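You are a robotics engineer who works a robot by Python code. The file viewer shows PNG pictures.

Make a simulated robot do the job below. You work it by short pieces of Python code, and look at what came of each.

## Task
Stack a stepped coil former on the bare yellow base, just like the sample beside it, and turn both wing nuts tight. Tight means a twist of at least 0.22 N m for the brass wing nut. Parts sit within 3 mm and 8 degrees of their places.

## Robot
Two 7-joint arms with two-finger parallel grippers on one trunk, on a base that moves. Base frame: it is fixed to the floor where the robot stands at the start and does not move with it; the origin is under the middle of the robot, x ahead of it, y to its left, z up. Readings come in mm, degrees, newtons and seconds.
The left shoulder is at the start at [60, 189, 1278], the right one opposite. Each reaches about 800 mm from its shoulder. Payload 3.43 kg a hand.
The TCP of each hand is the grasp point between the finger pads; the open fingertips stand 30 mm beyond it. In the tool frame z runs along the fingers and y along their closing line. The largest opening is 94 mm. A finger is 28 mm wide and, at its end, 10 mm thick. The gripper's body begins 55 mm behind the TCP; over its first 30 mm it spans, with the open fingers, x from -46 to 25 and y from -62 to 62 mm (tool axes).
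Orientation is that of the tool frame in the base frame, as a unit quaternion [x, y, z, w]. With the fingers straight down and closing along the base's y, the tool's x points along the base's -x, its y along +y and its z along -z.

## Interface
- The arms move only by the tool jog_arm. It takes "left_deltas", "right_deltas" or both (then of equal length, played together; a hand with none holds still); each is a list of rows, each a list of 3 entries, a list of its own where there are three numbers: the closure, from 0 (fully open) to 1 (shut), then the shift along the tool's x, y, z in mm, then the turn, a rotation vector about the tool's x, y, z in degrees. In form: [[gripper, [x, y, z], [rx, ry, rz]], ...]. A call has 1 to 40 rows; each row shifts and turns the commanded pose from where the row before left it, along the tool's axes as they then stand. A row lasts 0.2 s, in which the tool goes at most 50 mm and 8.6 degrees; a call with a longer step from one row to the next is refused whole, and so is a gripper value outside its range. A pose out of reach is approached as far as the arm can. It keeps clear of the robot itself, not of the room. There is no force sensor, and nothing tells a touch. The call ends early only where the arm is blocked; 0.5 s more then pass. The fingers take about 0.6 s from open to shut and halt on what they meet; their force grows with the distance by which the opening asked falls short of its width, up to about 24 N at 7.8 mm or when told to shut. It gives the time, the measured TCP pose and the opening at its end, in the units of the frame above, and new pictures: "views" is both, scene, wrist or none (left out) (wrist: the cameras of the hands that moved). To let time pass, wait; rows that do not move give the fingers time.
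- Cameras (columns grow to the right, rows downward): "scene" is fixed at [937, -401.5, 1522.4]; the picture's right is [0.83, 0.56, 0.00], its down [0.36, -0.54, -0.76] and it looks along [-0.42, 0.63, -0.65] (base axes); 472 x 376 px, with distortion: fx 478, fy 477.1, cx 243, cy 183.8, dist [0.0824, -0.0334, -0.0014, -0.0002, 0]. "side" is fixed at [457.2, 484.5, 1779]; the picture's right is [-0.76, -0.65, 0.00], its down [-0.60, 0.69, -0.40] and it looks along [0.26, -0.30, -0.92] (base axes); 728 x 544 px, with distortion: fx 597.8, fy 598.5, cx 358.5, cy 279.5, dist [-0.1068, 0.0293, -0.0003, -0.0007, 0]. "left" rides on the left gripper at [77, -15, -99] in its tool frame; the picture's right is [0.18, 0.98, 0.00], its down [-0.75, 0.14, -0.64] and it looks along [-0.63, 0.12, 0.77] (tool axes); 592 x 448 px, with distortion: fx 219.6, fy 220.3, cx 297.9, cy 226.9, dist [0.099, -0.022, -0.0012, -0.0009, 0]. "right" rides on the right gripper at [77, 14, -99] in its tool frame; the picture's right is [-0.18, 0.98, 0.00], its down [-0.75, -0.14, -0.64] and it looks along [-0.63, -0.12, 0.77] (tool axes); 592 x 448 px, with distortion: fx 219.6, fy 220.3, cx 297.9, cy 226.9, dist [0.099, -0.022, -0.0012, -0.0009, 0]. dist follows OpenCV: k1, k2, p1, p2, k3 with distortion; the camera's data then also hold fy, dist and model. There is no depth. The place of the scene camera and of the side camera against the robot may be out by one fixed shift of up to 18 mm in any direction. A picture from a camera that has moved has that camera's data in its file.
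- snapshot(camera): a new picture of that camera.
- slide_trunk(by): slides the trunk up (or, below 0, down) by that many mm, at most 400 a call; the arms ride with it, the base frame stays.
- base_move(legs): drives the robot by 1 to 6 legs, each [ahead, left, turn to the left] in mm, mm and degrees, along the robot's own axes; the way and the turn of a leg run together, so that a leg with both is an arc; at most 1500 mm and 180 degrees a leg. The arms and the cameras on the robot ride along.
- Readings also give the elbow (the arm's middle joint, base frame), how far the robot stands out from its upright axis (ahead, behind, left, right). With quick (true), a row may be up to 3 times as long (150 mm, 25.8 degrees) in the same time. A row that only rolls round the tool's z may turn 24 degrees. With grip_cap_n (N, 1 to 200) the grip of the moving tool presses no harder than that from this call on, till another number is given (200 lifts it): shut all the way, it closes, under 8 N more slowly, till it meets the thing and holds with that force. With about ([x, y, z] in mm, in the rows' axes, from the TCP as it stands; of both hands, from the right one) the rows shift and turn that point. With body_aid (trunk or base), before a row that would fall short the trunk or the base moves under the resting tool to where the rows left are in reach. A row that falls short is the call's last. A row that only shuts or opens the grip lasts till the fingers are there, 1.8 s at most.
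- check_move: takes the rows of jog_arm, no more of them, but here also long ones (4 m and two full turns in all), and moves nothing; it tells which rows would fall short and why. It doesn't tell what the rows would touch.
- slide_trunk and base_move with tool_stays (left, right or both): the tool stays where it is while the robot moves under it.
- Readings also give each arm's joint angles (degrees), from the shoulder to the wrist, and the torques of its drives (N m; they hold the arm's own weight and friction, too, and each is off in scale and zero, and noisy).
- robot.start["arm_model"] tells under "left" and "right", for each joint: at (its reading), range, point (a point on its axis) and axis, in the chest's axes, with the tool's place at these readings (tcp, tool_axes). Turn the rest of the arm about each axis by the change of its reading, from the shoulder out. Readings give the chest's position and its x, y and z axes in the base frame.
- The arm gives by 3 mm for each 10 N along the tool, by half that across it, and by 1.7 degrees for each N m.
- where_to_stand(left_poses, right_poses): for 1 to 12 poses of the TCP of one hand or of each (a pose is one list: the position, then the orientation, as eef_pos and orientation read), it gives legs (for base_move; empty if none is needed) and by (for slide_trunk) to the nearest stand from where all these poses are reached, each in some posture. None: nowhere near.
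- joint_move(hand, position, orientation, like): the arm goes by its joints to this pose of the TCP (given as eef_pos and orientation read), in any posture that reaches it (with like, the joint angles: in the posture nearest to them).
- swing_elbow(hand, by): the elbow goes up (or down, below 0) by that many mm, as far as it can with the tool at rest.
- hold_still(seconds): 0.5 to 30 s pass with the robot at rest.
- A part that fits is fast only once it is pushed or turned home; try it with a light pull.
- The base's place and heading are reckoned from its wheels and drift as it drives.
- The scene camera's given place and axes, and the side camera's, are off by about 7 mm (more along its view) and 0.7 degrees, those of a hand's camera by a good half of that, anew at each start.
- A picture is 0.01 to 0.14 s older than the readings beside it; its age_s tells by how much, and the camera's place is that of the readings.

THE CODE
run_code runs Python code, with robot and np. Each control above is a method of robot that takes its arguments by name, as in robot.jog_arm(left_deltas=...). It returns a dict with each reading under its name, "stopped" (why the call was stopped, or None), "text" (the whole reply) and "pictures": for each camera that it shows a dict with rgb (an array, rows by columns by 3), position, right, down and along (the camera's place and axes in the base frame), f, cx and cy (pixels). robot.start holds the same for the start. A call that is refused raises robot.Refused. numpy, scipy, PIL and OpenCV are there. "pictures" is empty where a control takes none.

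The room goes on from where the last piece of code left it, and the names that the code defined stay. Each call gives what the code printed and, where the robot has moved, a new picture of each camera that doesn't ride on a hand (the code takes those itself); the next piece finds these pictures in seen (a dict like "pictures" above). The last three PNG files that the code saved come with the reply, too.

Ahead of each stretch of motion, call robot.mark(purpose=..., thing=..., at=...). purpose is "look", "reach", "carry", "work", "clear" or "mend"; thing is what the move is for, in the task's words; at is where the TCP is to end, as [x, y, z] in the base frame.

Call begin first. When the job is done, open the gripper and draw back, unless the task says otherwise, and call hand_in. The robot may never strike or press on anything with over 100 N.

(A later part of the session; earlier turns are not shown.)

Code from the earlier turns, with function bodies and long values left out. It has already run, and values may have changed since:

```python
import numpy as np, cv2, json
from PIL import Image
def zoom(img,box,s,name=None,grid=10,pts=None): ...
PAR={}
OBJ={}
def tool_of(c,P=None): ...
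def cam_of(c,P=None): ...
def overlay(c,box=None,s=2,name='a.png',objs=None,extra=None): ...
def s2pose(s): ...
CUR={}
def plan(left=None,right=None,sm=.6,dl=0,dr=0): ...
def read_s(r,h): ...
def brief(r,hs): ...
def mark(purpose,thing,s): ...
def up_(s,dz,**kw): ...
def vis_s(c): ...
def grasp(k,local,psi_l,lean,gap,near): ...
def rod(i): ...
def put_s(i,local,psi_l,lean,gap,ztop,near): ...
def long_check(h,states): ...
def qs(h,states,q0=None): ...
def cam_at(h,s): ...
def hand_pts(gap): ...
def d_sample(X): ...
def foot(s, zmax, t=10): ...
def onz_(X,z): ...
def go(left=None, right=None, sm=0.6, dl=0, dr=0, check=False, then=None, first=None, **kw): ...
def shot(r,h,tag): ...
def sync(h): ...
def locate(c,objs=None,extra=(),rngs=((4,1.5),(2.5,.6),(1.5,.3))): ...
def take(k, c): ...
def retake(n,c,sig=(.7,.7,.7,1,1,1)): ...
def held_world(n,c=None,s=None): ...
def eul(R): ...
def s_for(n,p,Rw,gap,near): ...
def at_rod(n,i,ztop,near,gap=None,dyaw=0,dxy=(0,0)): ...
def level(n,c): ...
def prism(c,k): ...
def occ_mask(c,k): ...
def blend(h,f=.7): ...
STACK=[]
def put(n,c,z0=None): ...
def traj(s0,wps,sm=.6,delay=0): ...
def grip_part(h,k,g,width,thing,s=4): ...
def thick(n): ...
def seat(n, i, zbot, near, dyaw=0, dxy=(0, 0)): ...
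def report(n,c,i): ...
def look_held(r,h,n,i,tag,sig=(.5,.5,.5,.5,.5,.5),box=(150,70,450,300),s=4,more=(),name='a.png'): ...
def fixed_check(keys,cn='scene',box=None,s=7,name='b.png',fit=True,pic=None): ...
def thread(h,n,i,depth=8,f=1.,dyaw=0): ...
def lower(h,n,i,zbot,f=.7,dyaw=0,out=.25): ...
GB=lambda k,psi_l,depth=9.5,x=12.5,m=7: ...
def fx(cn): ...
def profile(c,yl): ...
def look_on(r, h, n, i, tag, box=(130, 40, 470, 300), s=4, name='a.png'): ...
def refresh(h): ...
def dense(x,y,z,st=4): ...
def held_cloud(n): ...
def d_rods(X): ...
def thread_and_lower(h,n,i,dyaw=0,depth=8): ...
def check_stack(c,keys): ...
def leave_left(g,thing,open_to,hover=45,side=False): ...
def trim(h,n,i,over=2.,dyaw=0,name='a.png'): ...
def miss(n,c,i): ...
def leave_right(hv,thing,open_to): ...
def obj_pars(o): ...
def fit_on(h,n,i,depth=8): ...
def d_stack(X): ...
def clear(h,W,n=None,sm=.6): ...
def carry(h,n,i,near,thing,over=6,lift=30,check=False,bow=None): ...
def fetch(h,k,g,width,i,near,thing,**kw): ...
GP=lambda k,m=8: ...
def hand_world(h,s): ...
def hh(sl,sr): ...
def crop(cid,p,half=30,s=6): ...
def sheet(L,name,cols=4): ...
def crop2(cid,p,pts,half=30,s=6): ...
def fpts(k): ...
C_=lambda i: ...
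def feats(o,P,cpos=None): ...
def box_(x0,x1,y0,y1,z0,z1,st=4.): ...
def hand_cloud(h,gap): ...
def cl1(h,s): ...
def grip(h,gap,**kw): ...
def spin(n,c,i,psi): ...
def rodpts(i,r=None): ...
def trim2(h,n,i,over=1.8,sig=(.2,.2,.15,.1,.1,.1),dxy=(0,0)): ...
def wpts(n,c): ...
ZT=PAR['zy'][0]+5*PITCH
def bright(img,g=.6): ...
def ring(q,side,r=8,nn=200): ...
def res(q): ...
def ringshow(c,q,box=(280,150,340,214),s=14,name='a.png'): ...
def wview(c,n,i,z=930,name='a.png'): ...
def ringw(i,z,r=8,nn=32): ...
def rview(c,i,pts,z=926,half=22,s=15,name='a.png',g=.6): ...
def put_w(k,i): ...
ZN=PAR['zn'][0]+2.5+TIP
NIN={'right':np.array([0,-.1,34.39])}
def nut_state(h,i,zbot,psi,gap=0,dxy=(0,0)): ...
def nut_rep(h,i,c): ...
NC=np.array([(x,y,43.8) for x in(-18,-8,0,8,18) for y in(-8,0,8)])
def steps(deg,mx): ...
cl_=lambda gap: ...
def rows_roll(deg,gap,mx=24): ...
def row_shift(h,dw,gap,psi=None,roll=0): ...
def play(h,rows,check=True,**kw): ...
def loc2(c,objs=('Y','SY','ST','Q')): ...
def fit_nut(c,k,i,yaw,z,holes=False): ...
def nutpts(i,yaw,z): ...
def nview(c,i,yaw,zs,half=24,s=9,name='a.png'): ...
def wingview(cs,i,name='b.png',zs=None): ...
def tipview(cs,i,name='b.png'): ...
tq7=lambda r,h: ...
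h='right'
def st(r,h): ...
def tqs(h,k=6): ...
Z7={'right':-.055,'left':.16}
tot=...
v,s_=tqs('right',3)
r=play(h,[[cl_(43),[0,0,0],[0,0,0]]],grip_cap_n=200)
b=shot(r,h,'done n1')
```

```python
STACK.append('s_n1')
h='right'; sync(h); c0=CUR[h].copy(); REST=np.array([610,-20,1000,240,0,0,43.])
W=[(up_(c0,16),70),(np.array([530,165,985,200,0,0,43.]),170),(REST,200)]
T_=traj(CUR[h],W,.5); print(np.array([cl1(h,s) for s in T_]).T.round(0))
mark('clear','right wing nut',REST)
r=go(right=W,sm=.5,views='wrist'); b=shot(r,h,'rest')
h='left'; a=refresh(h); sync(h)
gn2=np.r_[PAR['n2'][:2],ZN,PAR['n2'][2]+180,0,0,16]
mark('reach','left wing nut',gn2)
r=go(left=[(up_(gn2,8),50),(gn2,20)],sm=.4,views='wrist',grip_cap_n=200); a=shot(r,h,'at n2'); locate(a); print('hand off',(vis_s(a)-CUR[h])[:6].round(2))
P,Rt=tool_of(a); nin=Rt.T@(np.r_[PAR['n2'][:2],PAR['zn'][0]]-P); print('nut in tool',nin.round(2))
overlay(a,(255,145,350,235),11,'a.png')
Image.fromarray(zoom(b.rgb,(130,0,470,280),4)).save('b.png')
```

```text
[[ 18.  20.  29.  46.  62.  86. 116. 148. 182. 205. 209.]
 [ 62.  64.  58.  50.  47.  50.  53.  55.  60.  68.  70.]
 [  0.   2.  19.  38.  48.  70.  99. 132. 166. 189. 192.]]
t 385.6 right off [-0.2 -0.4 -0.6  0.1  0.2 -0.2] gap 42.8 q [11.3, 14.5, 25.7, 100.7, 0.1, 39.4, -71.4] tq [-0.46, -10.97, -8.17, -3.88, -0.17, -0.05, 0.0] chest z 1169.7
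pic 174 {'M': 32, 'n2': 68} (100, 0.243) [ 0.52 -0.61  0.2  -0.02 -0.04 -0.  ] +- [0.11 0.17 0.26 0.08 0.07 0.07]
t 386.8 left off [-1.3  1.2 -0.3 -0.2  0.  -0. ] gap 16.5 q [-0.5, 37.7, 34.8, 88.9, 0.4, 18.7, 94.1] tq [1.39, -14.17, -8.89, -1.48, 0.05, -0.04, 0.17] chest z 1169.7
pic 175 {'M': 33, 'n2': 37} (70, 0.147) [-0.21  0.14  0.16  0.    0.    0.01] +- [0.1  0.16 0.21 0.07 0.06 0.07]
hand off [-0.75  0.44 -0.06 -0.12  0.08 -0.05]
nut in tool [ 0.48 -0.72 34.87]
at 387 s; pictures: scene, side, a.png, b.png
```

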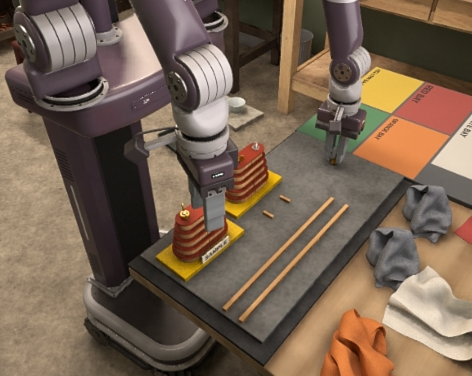

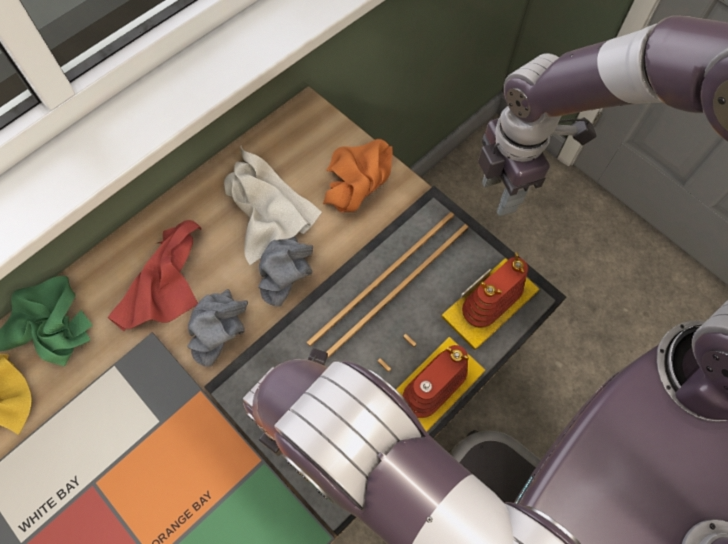

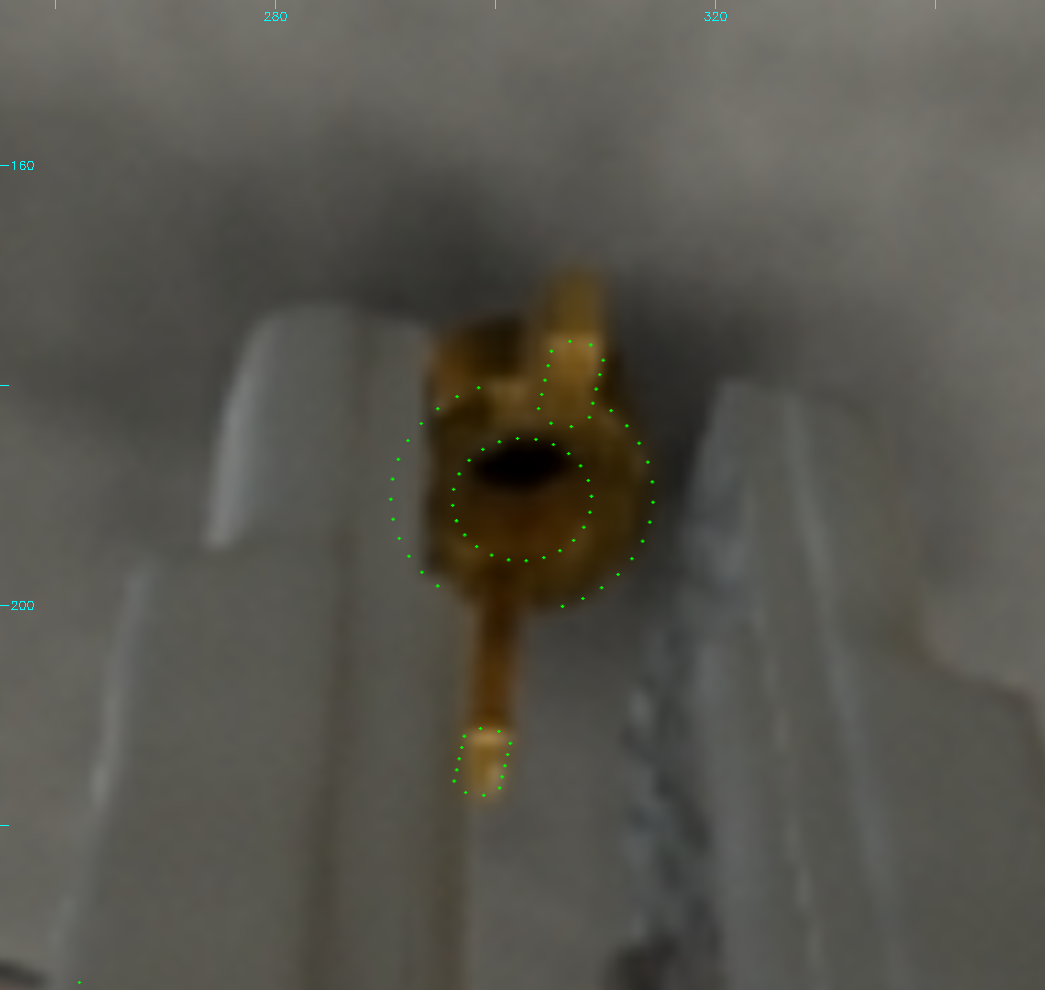

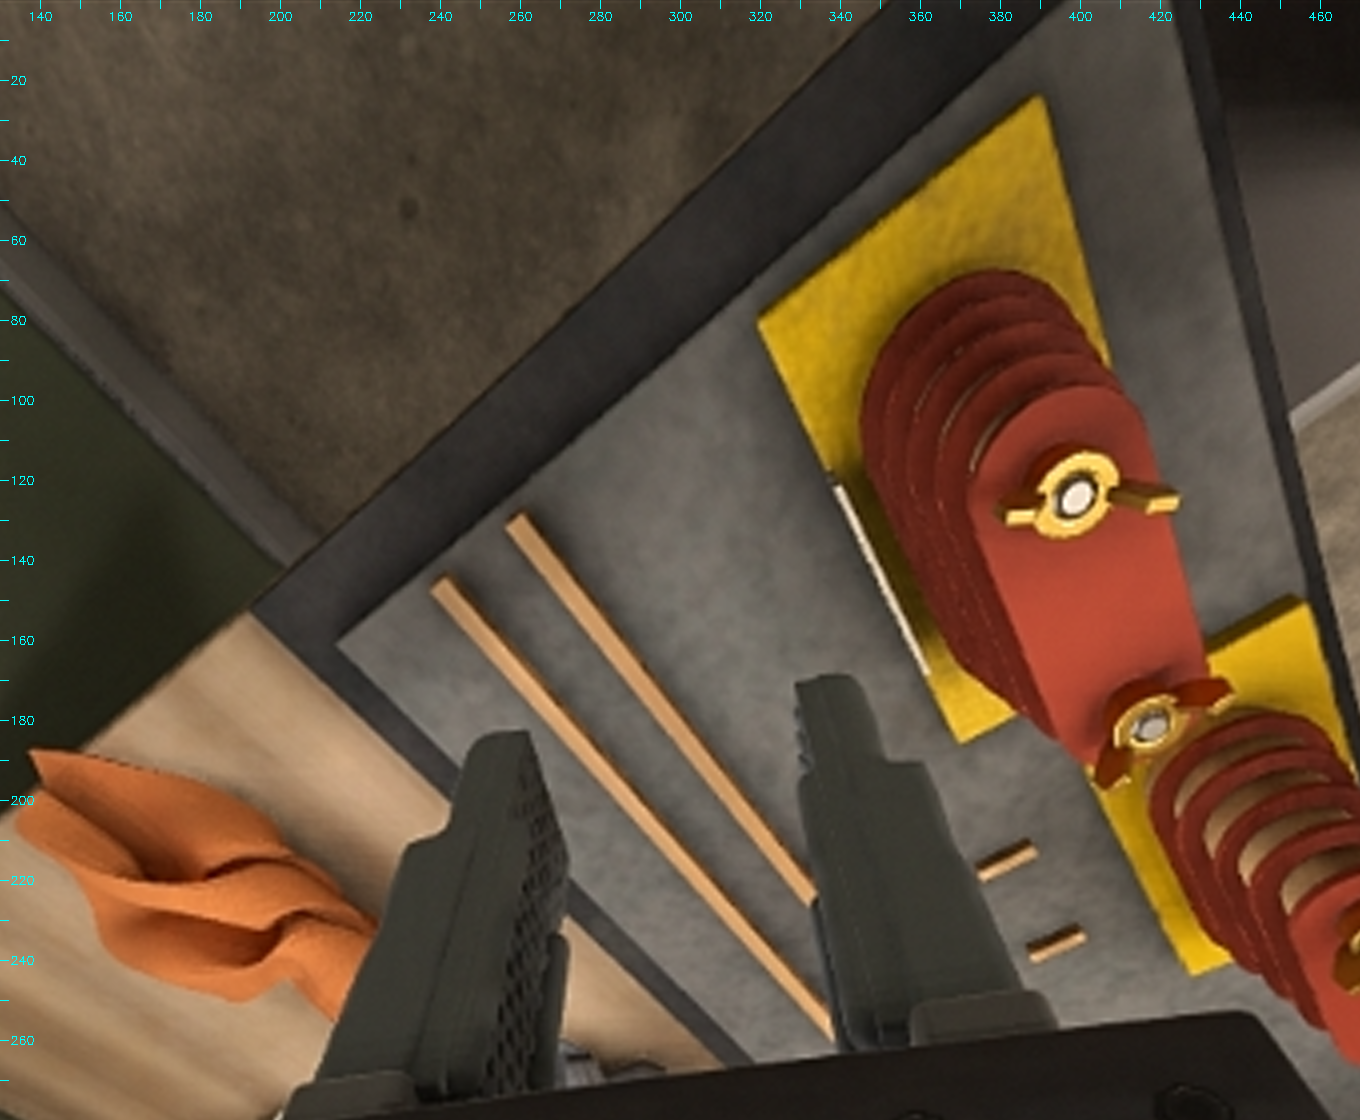

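```python
h='left'
r=grip(h,0); a1=shot(r,h,'grip n2'); OBJ['n2']['on']=False; a1.objs=[k for k in a1.objs if k!='n2']; locate(a1)
P,Rt=tool_of(a1); print('nut in tool',(Rt.T@(np.r_[PAR['n2'][:2],PAR['zn'][0]]-P)).round(2))
NIN[h]=np.array([.48,.35,34.87])
def heldpts(h,c):
    P,Rt=tool_of(c); X=np.concatenate([f[0] for f in feats(dict(kind='n'),PAR)]); return P+(NIN[h]+X*[1,-1,-1])@Rt.T
def heldview(h,c,name='b.png',extra=None):
    box=(275,150,335,215) if h=='left' else (270,150,330,215); X=heldpts(h,c)
    if extra is not None: X=np.r_[X,extra]
    Image.fromarray(np.hstack([zoom(bright(c.rgb),box,11,pts=cam_of(c).proj(X)),zoom(bright(c.rgb),box,11)])).save(name)
heldview(h,a1)
assert 1.8<r['left_finger_gap']<2.9
sync(h); c0=CUR[h].copy(); H=nut_state(h,1,PAR['rod'][2]+4,274)
mid=c0+(H-c0)*.55; mid[2]=H[2]+8
W=[(up_(c0,25),90),(mid,190),(up_(H,13),170),(H,50)]
T_=traj(CUR[h],W,.5); print(np.array([cl1(h,s) for s in T_]).T.round(0)); print([round(min(d_stack(s2pose(s)[0]+NC@s2pose(s)[1].T),d_rods(s2pose(s)[0]+NC@s2pose(s)[1].T))) for s in T_])
mark('carry','left wing nut',nut_state(h,1,PAR['rod'][2]-7.5,274))
r=go(left=W,sm=.5,views='wrist'); a=shot(r,h,'over rod n2'); a.objs=[k for k in a.objs if k in('Y','Q','M','SY','ST')]; locate(a); nut_rep(h,1,a)
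heldview(h,a,'a.png',ringw(1,ZT+.6))
overlay(a,(130,0,470,280),4,'c.png',extra=None)
```

```text
t 387.4 gap 2.4 tq [1.39, -13.84, -9.45, -1.18, 0.18, 0.0, 0.13] None
pic 176 {'M': 33} (33, 0.139) [ 0.59 -0.67 -0.13 -0.02 -0.02  0.  ] +- [0.43 0.42 0.45 0.08 0.07 0.07]
nut in tool [ 0.53 -0.48 35.18]
[[132. 134. 131. 119. 108.  89.  63.  37.  27.  23.  17.  16.]
 [243. 243. 236. 218. 204. 196. 187. 171. 158. 147. 143. 142.]
 [117. 118. 115. 103.  91.  73.  47.  21.  19.  14.   8.   7.]]
[151, 150, 140, 118, 95, 72, 43, 12, 7, 3, 0, 0]
t 390.2 left off [-0.3  0.8  0.6  0.1  0.  -0.2] gap 2.4 q [-31.9, 11.8, 33.2, 109.3, 0.2, 25.7, 125.8] tq [1.78, -9.9, -8.64, -2.32, -0.03, -0.02, 0.18] chest z 1170.9
pic 177 {'Y': 30, 'Q': 49, 'M': 27} (106, 0.094) [ 0.77 -0.12 -0.05 -0.01 -0.03  0.  ] +- [0.22 0.33 0.28 0.07 0.06 0.06]
nut bottom - rod [0.72 0.19] over tip 4.4 hand off [ 0.75  0.21  0.4   0.11  0.07 -0.12]
at 390 s; pictures: scene, side, b.png, a.png, c.png
```

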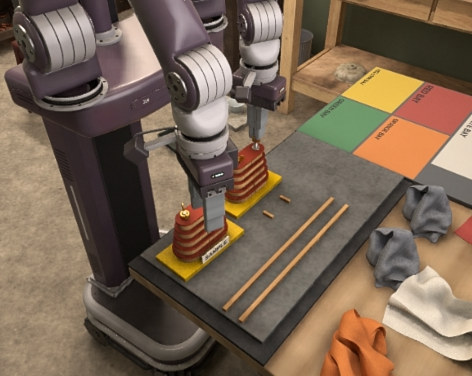

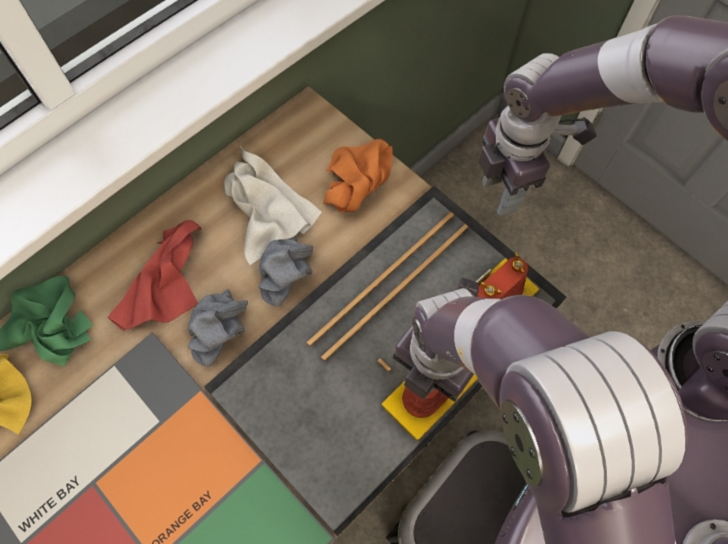

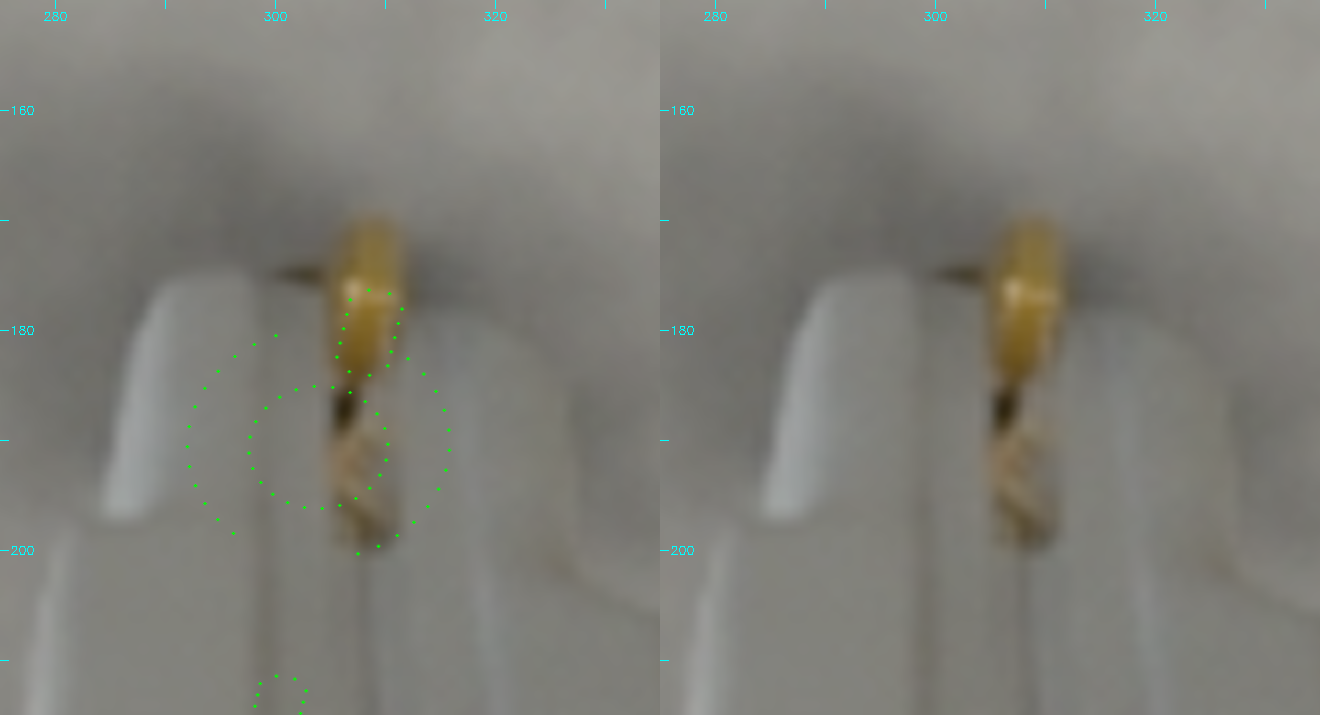

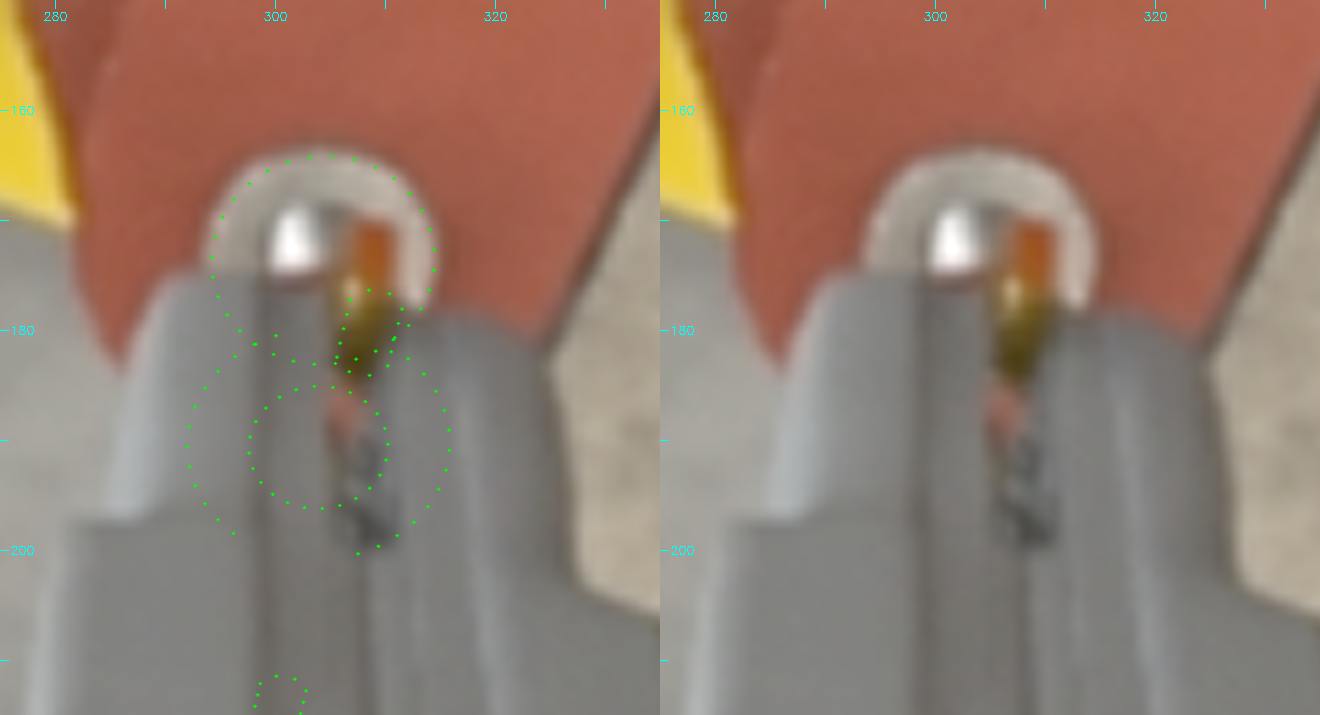

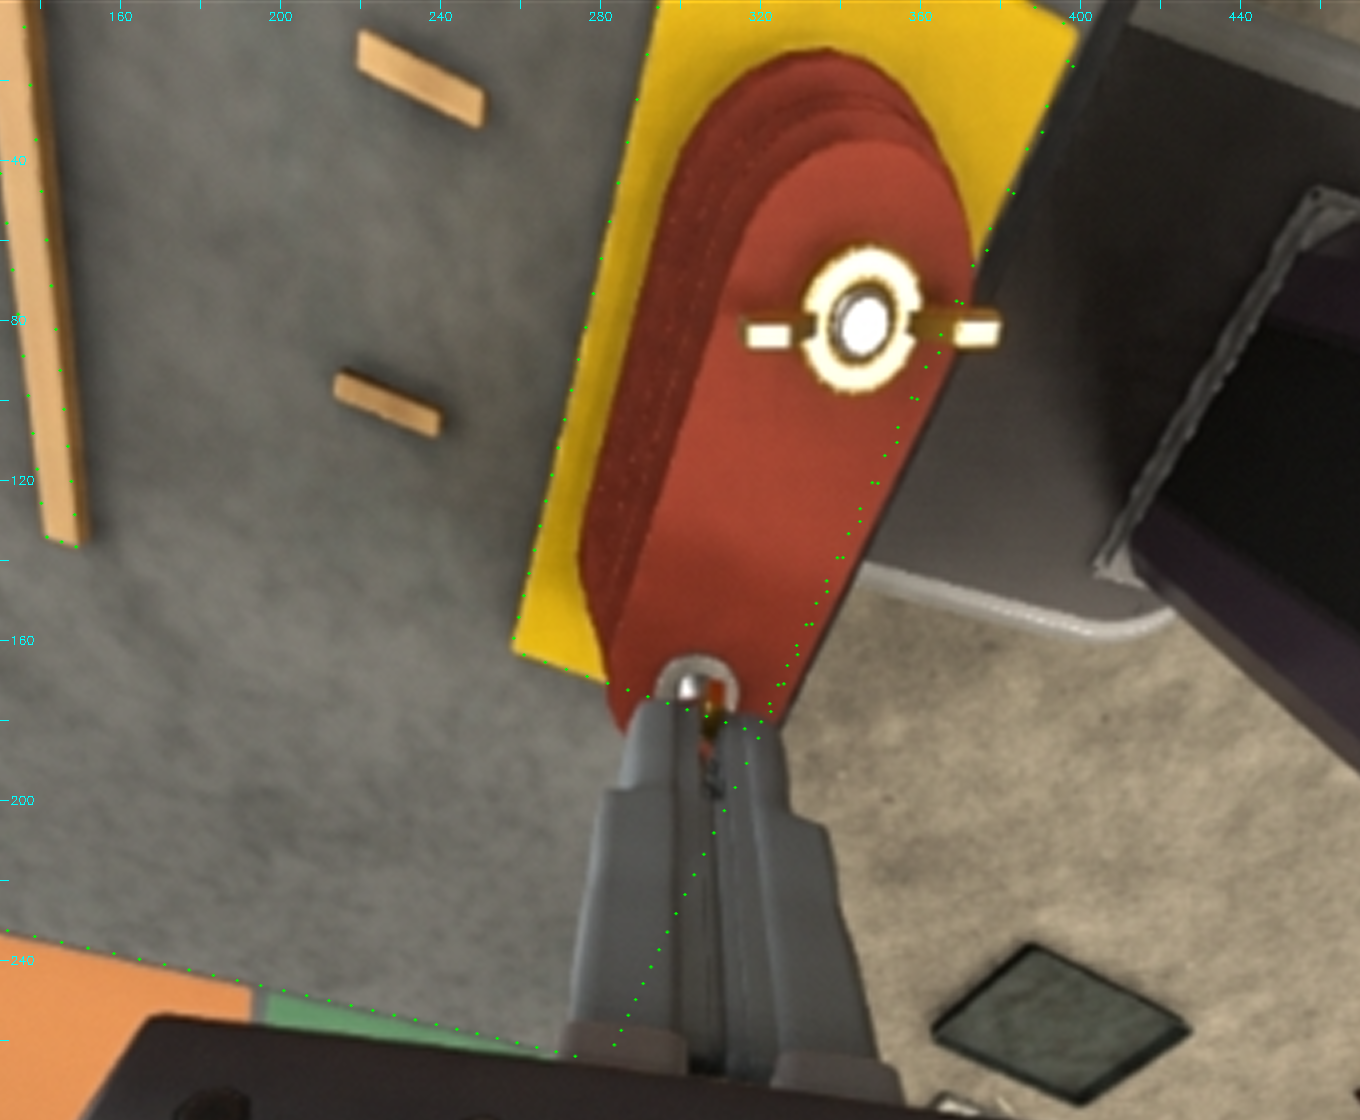

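```python
h='left'
def loc3(c):
    c.objs=[k for k in c.objs if k in('Y','Q','M','SY','ST')]; locate(c)
rview(a,0,np.r_[fpts('s_n1'),rodpts(0)[:24]],z=930,half=38,s=8,g=1,name='c.png')
sync(h); H=nut_state(h,1,PAR['rod'][2],274,dxy=(0,0))
r=go(left=[(up_(H,2),6),(up_(H,-3.5),7)],sm=.4,views='wrist'); a=shot(r,h,'on tip n2'); loc3(a); nut_rep(h,1,a)
heldview(h,a,'a.png',ringw(1,ZT+.6))
```

```text
t 392.1 left off [-1.2  1.1 -2.1  0.1 -0.2 -0.2] gap 2.4 q [-32.1, 12.7, 33.9, 109.1, 0.2, 24.4, 126.0] tq [1.39, -10.53, -8.58, -1.74, 0.03, -0.01, 0.16] chest z 1170.9
pic 178 {'Y': 30, 'Q': 49, 'M': 23} (102, 0.112) [-0.03 -0.2   1.06 -0.03 -0.04 -0.01] +- [0.2  0.27 0.26 0.07 0.06 0.05]
nut bottom - rod [-0.62  0.07] over tip -3.96 hand off [-0.59  0.07 -0.46  0.1  -0.01 -0.13]
at 392 s; pictures: scene, side, c.png, a.png
```

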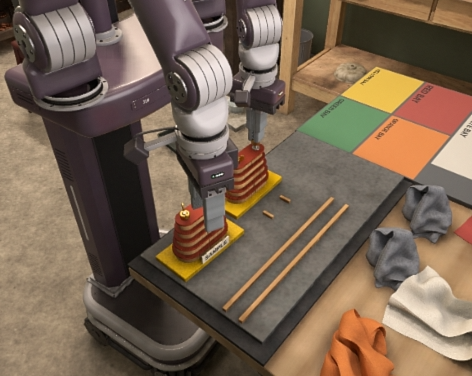

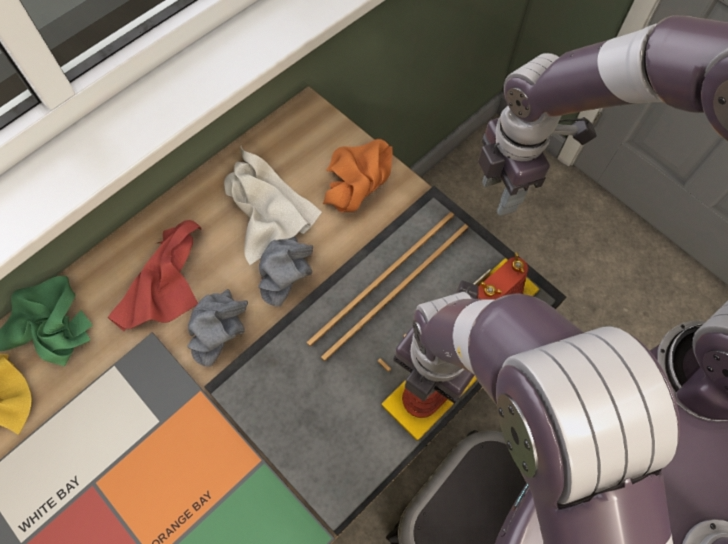

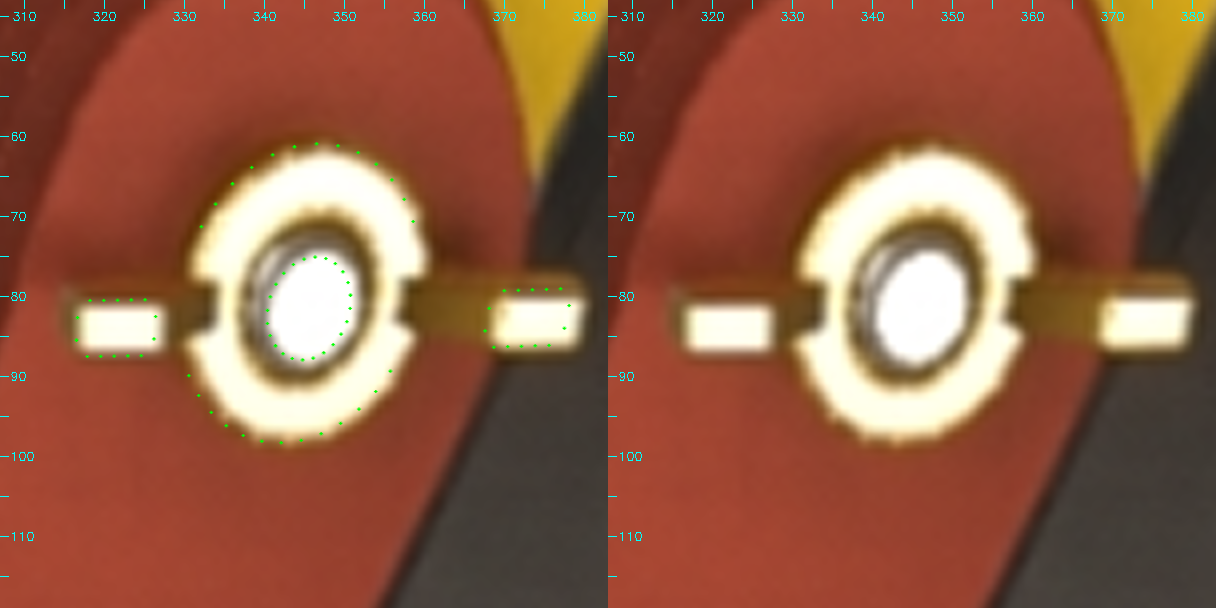

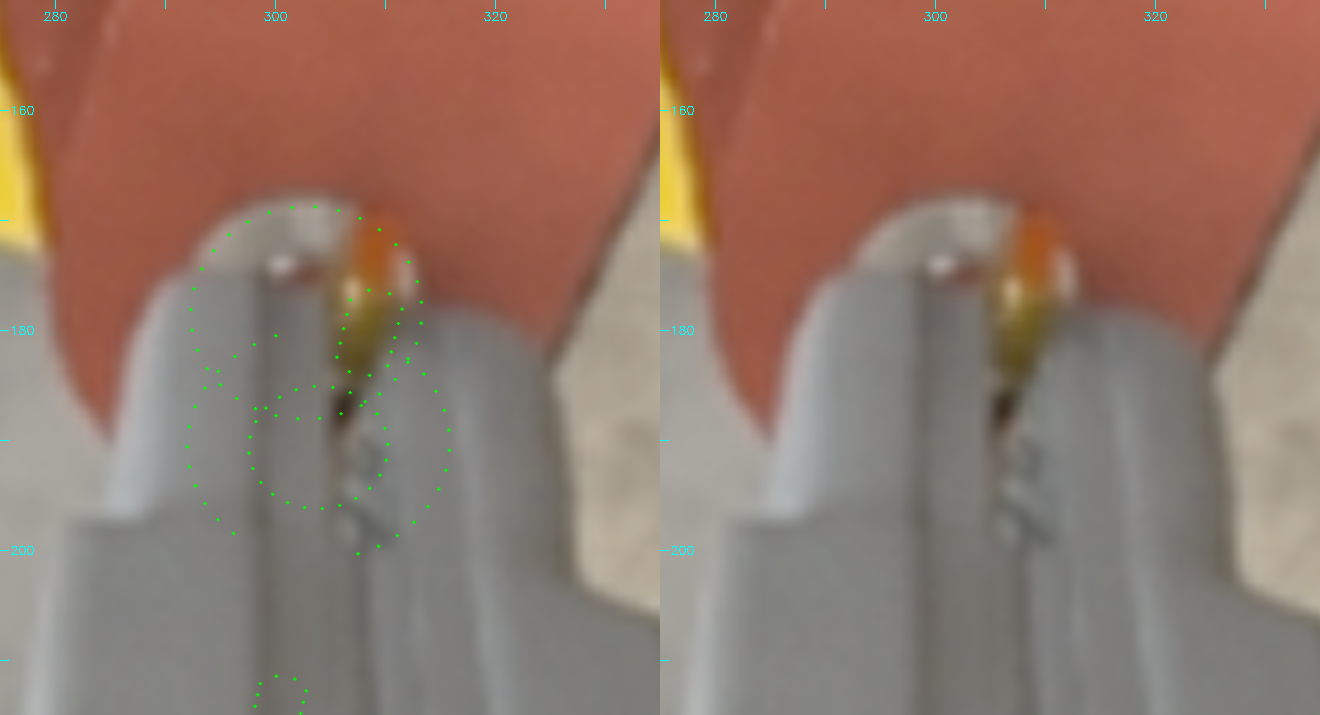

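```python
h='left'; sync(h); mark('work','left wing nut',nut_state(h,1,PAR['rod'][2]-8.5,274))
r=play(h,[row_shift(h,[.45,0,-1.3],0),row_shift(h,[0,0,-1.6],0),row_shift(h,[0,0,-1.3],0),row_shift(h,[0,0,-.7],0)],grip_cap_n=10)
a=shot(r,h,'press n2'); loc3(a); nut_rep(h,1,a); heldview(h,a,'a.png',ringw(1,ZT+.6))
```

```text
t 393.1 gap 2.9 j7 125.8 tq [0.85, -10.43, -9.0, -2.94, -0.03, -0.74, 0.25] stopped None
pic 179 {'Y': 29, 'Q': 49, 'M': 23} (101, 0.122) [ 0.21 -0.63 -0.34 -0.04 -0.    0.03] +- [0.2  0.35 0.29 0.07 0.06 0.06]
nut bottom - rod [-0.49 -0.14] over tip -7.15 hand off [-0.26 -0.23  1.71  0.01 -0.11 -0.24]
at 393 s; pictures: scene, side, a.png
```

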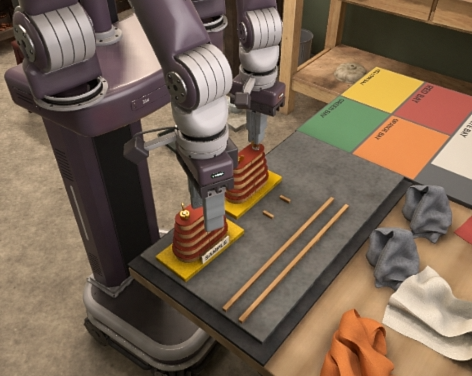

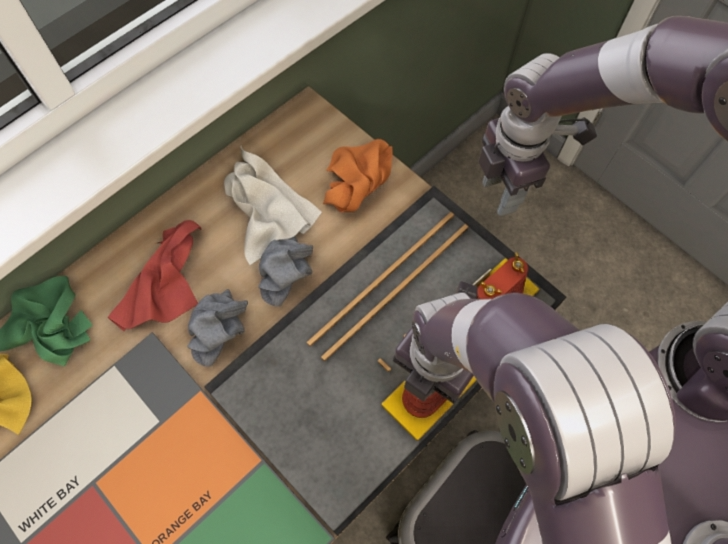

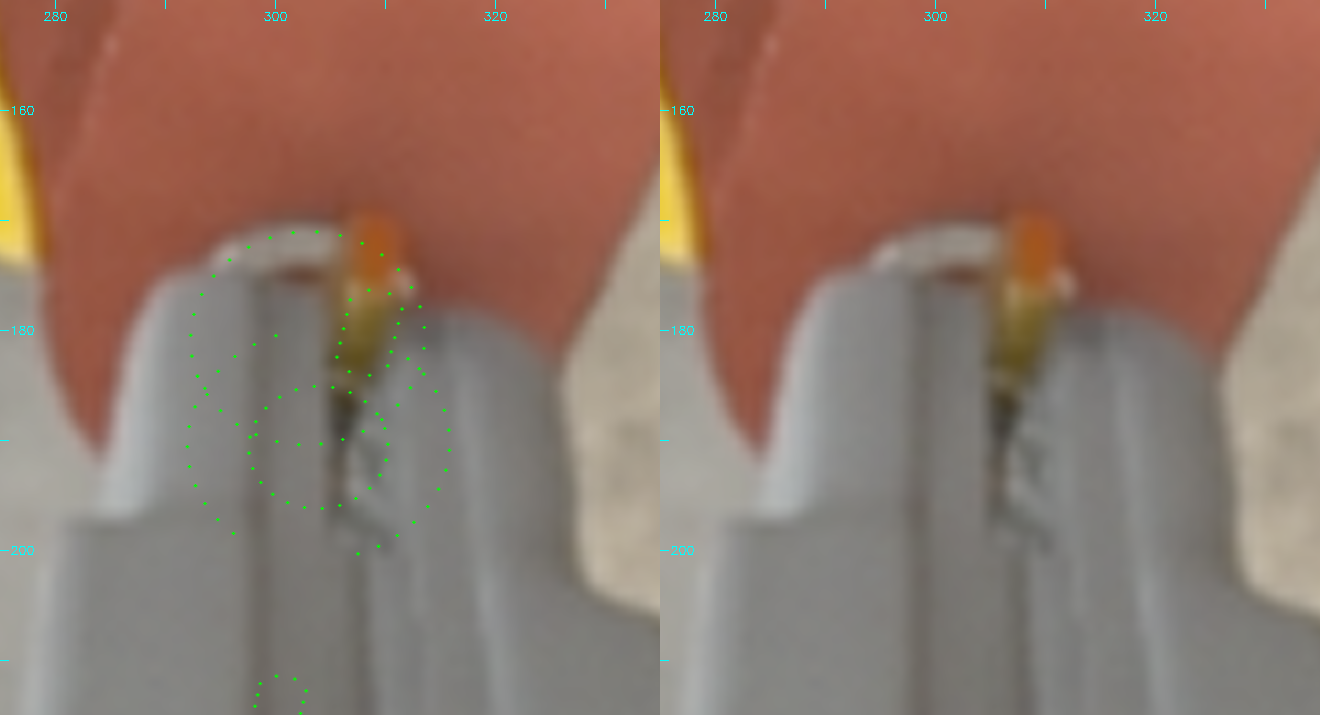

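```python
r=play(h,rows_roll(290,0,18)); a=shot(r,h,'turn n2'); loc3(a); nut_rep(h,1,a); psiN=vis_s(a)[3]; print(vis_s(a).round(2))
assert r['left_finger_gap']<3.5 and abs(tq7(r,h)-Z7[h])<.18
r=play(h,[[cl_(43),[0,0,0],[0,0,0]]]+rows_roll(-330,43,24)); a=shot(r,h,'open n2'); loc3(a); print(vis_s(a).round(2),(vis_s(a)-CUR[h]).round(2))
nview(a,1,psiN,(12.3,13,13.6,14.2,15)); ao1=a
```

```text
t 397.1 gap 2.8 j7 -164.7 tq [2.71, -10.64, -9.15, -2.64, -0.22, -0.09, 0.17] stopped None
pic 180 {'Y': 43, 'SY': 30, 'ST': 16, 'M': 44} (133, 0.145) [ 0.52  0.22  0.24  0.09 -0.    0.14] +- [0.18 0.22 0.14 0.06 0.06 0.04]
nut bottom - rod [ 0.02 -0.27] over tip -8.64 hand off [-0.45 -0.37  0.22 -0.05 -0.29  0.03]
[ 5.1921e+02  2.5882e+02  9.3665e+02 -1.5940e+01 -3.1000e-01 -1.0000e-01
  0.0000e+00]
t 400.9 gap 42.8 j7 165.3 tq [1.09, -10.27, -8.56, -1.66, -0.02, 0.04, 0.12] stopped None
pic 181 {'Y': 44, 'SY': 16, 'M': 38} (98, 0.186) [-0.81 -0.28  0.42  0.03  0.    0.05] +- [0.25 0.23 0.26 0.07 0.07 0.06]
[ 5.2027e+02  2.5944e+02  9.3626e+02  3.1419e+02  5.0000e-02 -2.6000e-01
  4.3000e+01] [ 0.61  0.25 -0.17  0.09  0.07 -0.13  0.  ]
at 401 s; pictures: scene, side, a.png
```

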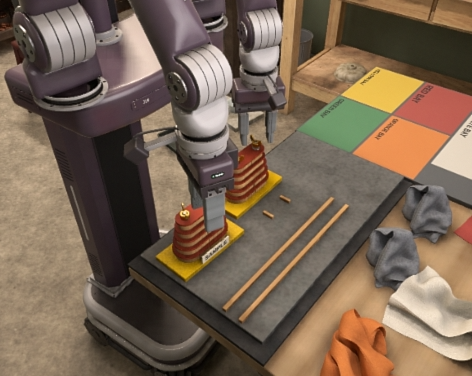

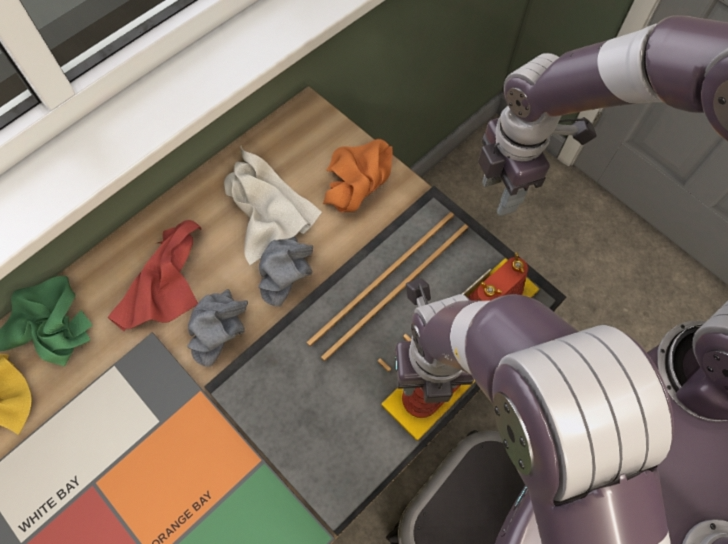

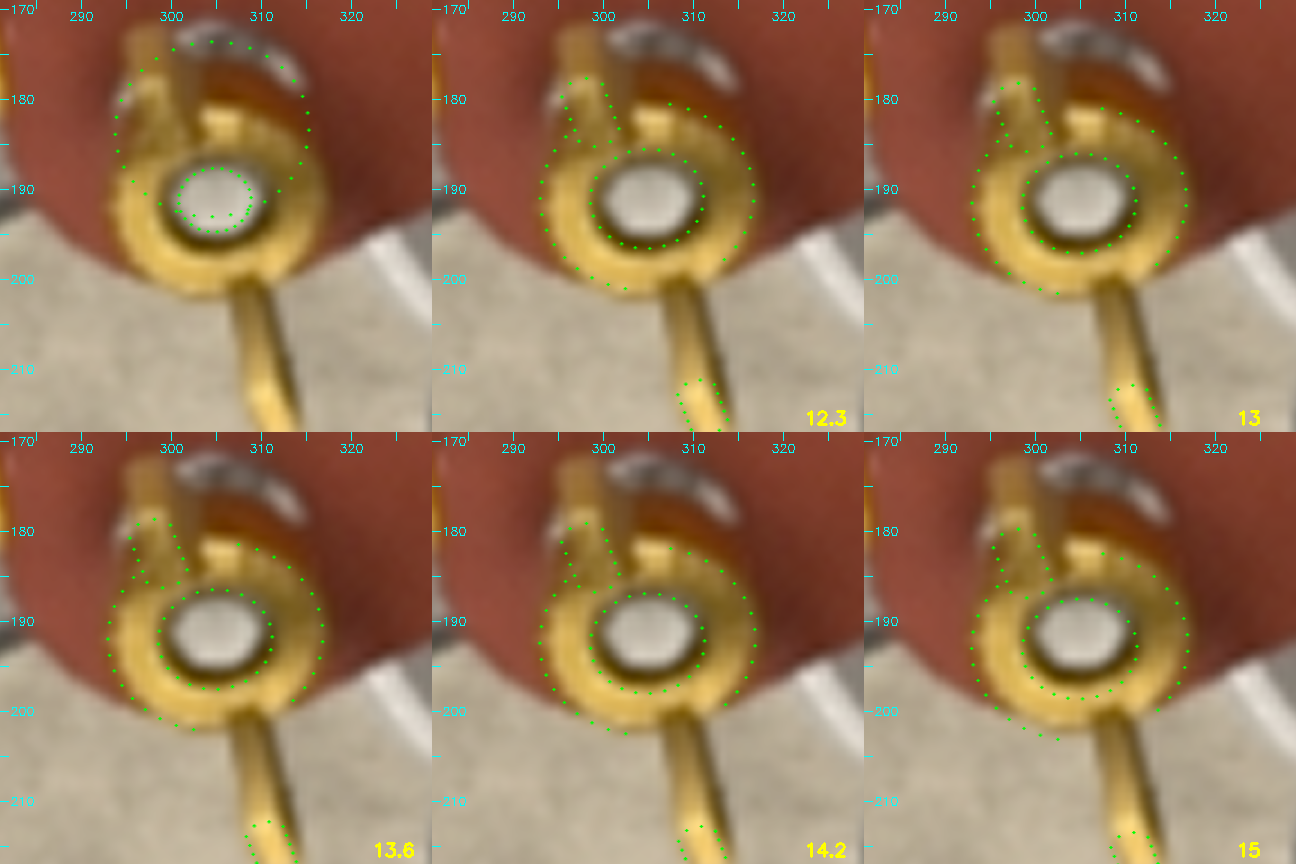

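```python
def cycle(h,shift,back=330):
    r=play(h,[row_shift(h,shift,43),[cl_(0),[0,0,0],[0,0,0]]]+rows_roll(330,0,24))
    c=shot(r,h,'turn'); loc3(c); ps=vis_s(c)[3]; print(vis_s(c).round(2))
    if r[h+'_finger_gap']>3.5 or abs(tq7(r,h)-Z7[h])>.17 or r['stopped']: print('resists'); return c,ps,False
    r=play(h,[[cl_(43),[0,0,0],[0,0,0]]]+rows_roll(-back,43,24)); c=shot(r,h,'open'); loc3(c); print(vis_s(c).round(2)); return c,ps,True
a,psiN,ok=cycle(h,[-.4,-.4,-.5]); ao2=a
if ok:
    e=vis_s(a)[:2]+.35*np.array([-.72,-.69])-rod(1)[:2]; print('off',e)
    a,psiN,ok=cycle(h,[-.5*e[0],-.5*e[1],935.3-vis_s(a)[2]]); ao3=a
nview(a,1,psiN,(9.5,10.1,10.7,11.3,12)); tipview([ao2,a],1)
```

```text
t 407.1 gap 2.6 j7 -163.9 tq [2.7, -11.35, -8.19, -1.13, -0.2, 0.21, 0.14] stopped None
pic 182 {'Y': 40, 'SY': 31, 'ST': 15, 'M': 45} (131, 0.121) [-0.05  0.19 -0.5   0.05 -0.02 -0.01] +- [0.19 0.22 0.14 0.06 0.06 0.04]
[ 5.1969e+02  2.5867e+02  9.3537e+02 -1.6120e+01 -4.0000e-02  4.0000e-02
  0.0000e+00]
t 411.3 gap 42.6 j7 165.7 tq [1.4, -10.77, -8.58, -0.99, 0.03, 0.11, 0.16] stopped None
pic 183 {'Y': 43, 'SY': 14, 'M': 38} (95, 0.336) [-0.72 -0.07 -0.56  0.05  0.    0.07] +- [0.23 0.24 0.27 0.07 0.07 0.06]
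[ 5.1895e+02  2.5951e+02  9.3575e+02  3.1419e+02 -9.0000e-02 -9.0000e-02
  4.3000e+01]
off [-0.78027781  0.65395309]
t 417.0 gap 3.0 j7 -164.6 tq [2.46, -11.37, -10.17, -3.49, -0.28, -0.13, 0.1] stopped None
pic 184 {'Y': 45, 'SY': 30, 'ST': 15, 'M': 44} (134, 0.137) [-0.12 -0.31 -0.28  0.02  0.   -0.03] +- [0.18 0.22 0.14 0.06 0.06 0.04]
[ 5.2008e+02  2.5854e+02  9.3454e+02 -1.6230e+01 -2.7000e-01 -1.0000e-02
  0.0000e+00]
t 421.0 gap 42.8 j7 165.8 tq [2.01, -10.44, -8.77, -2.1, 0.13, 0.0, 0.15] stopped None
pic 185 {'Y': 43, 'SY': 16, 'M': 37} (96, 0.333) [-0.33 -0.49  0.12  0.04 -0.01  0.1 ] +- [0.24 0.24 0.29 0.07 0.08 0.06]
[ 5.1998e+02  2.5857e+02  9.3589e+02  3.1424e+02 -3.0000e-02 -9.0000e-02
  4.3000e+01]
at 421 s; pictures: scene, side, a.png, b.png
```

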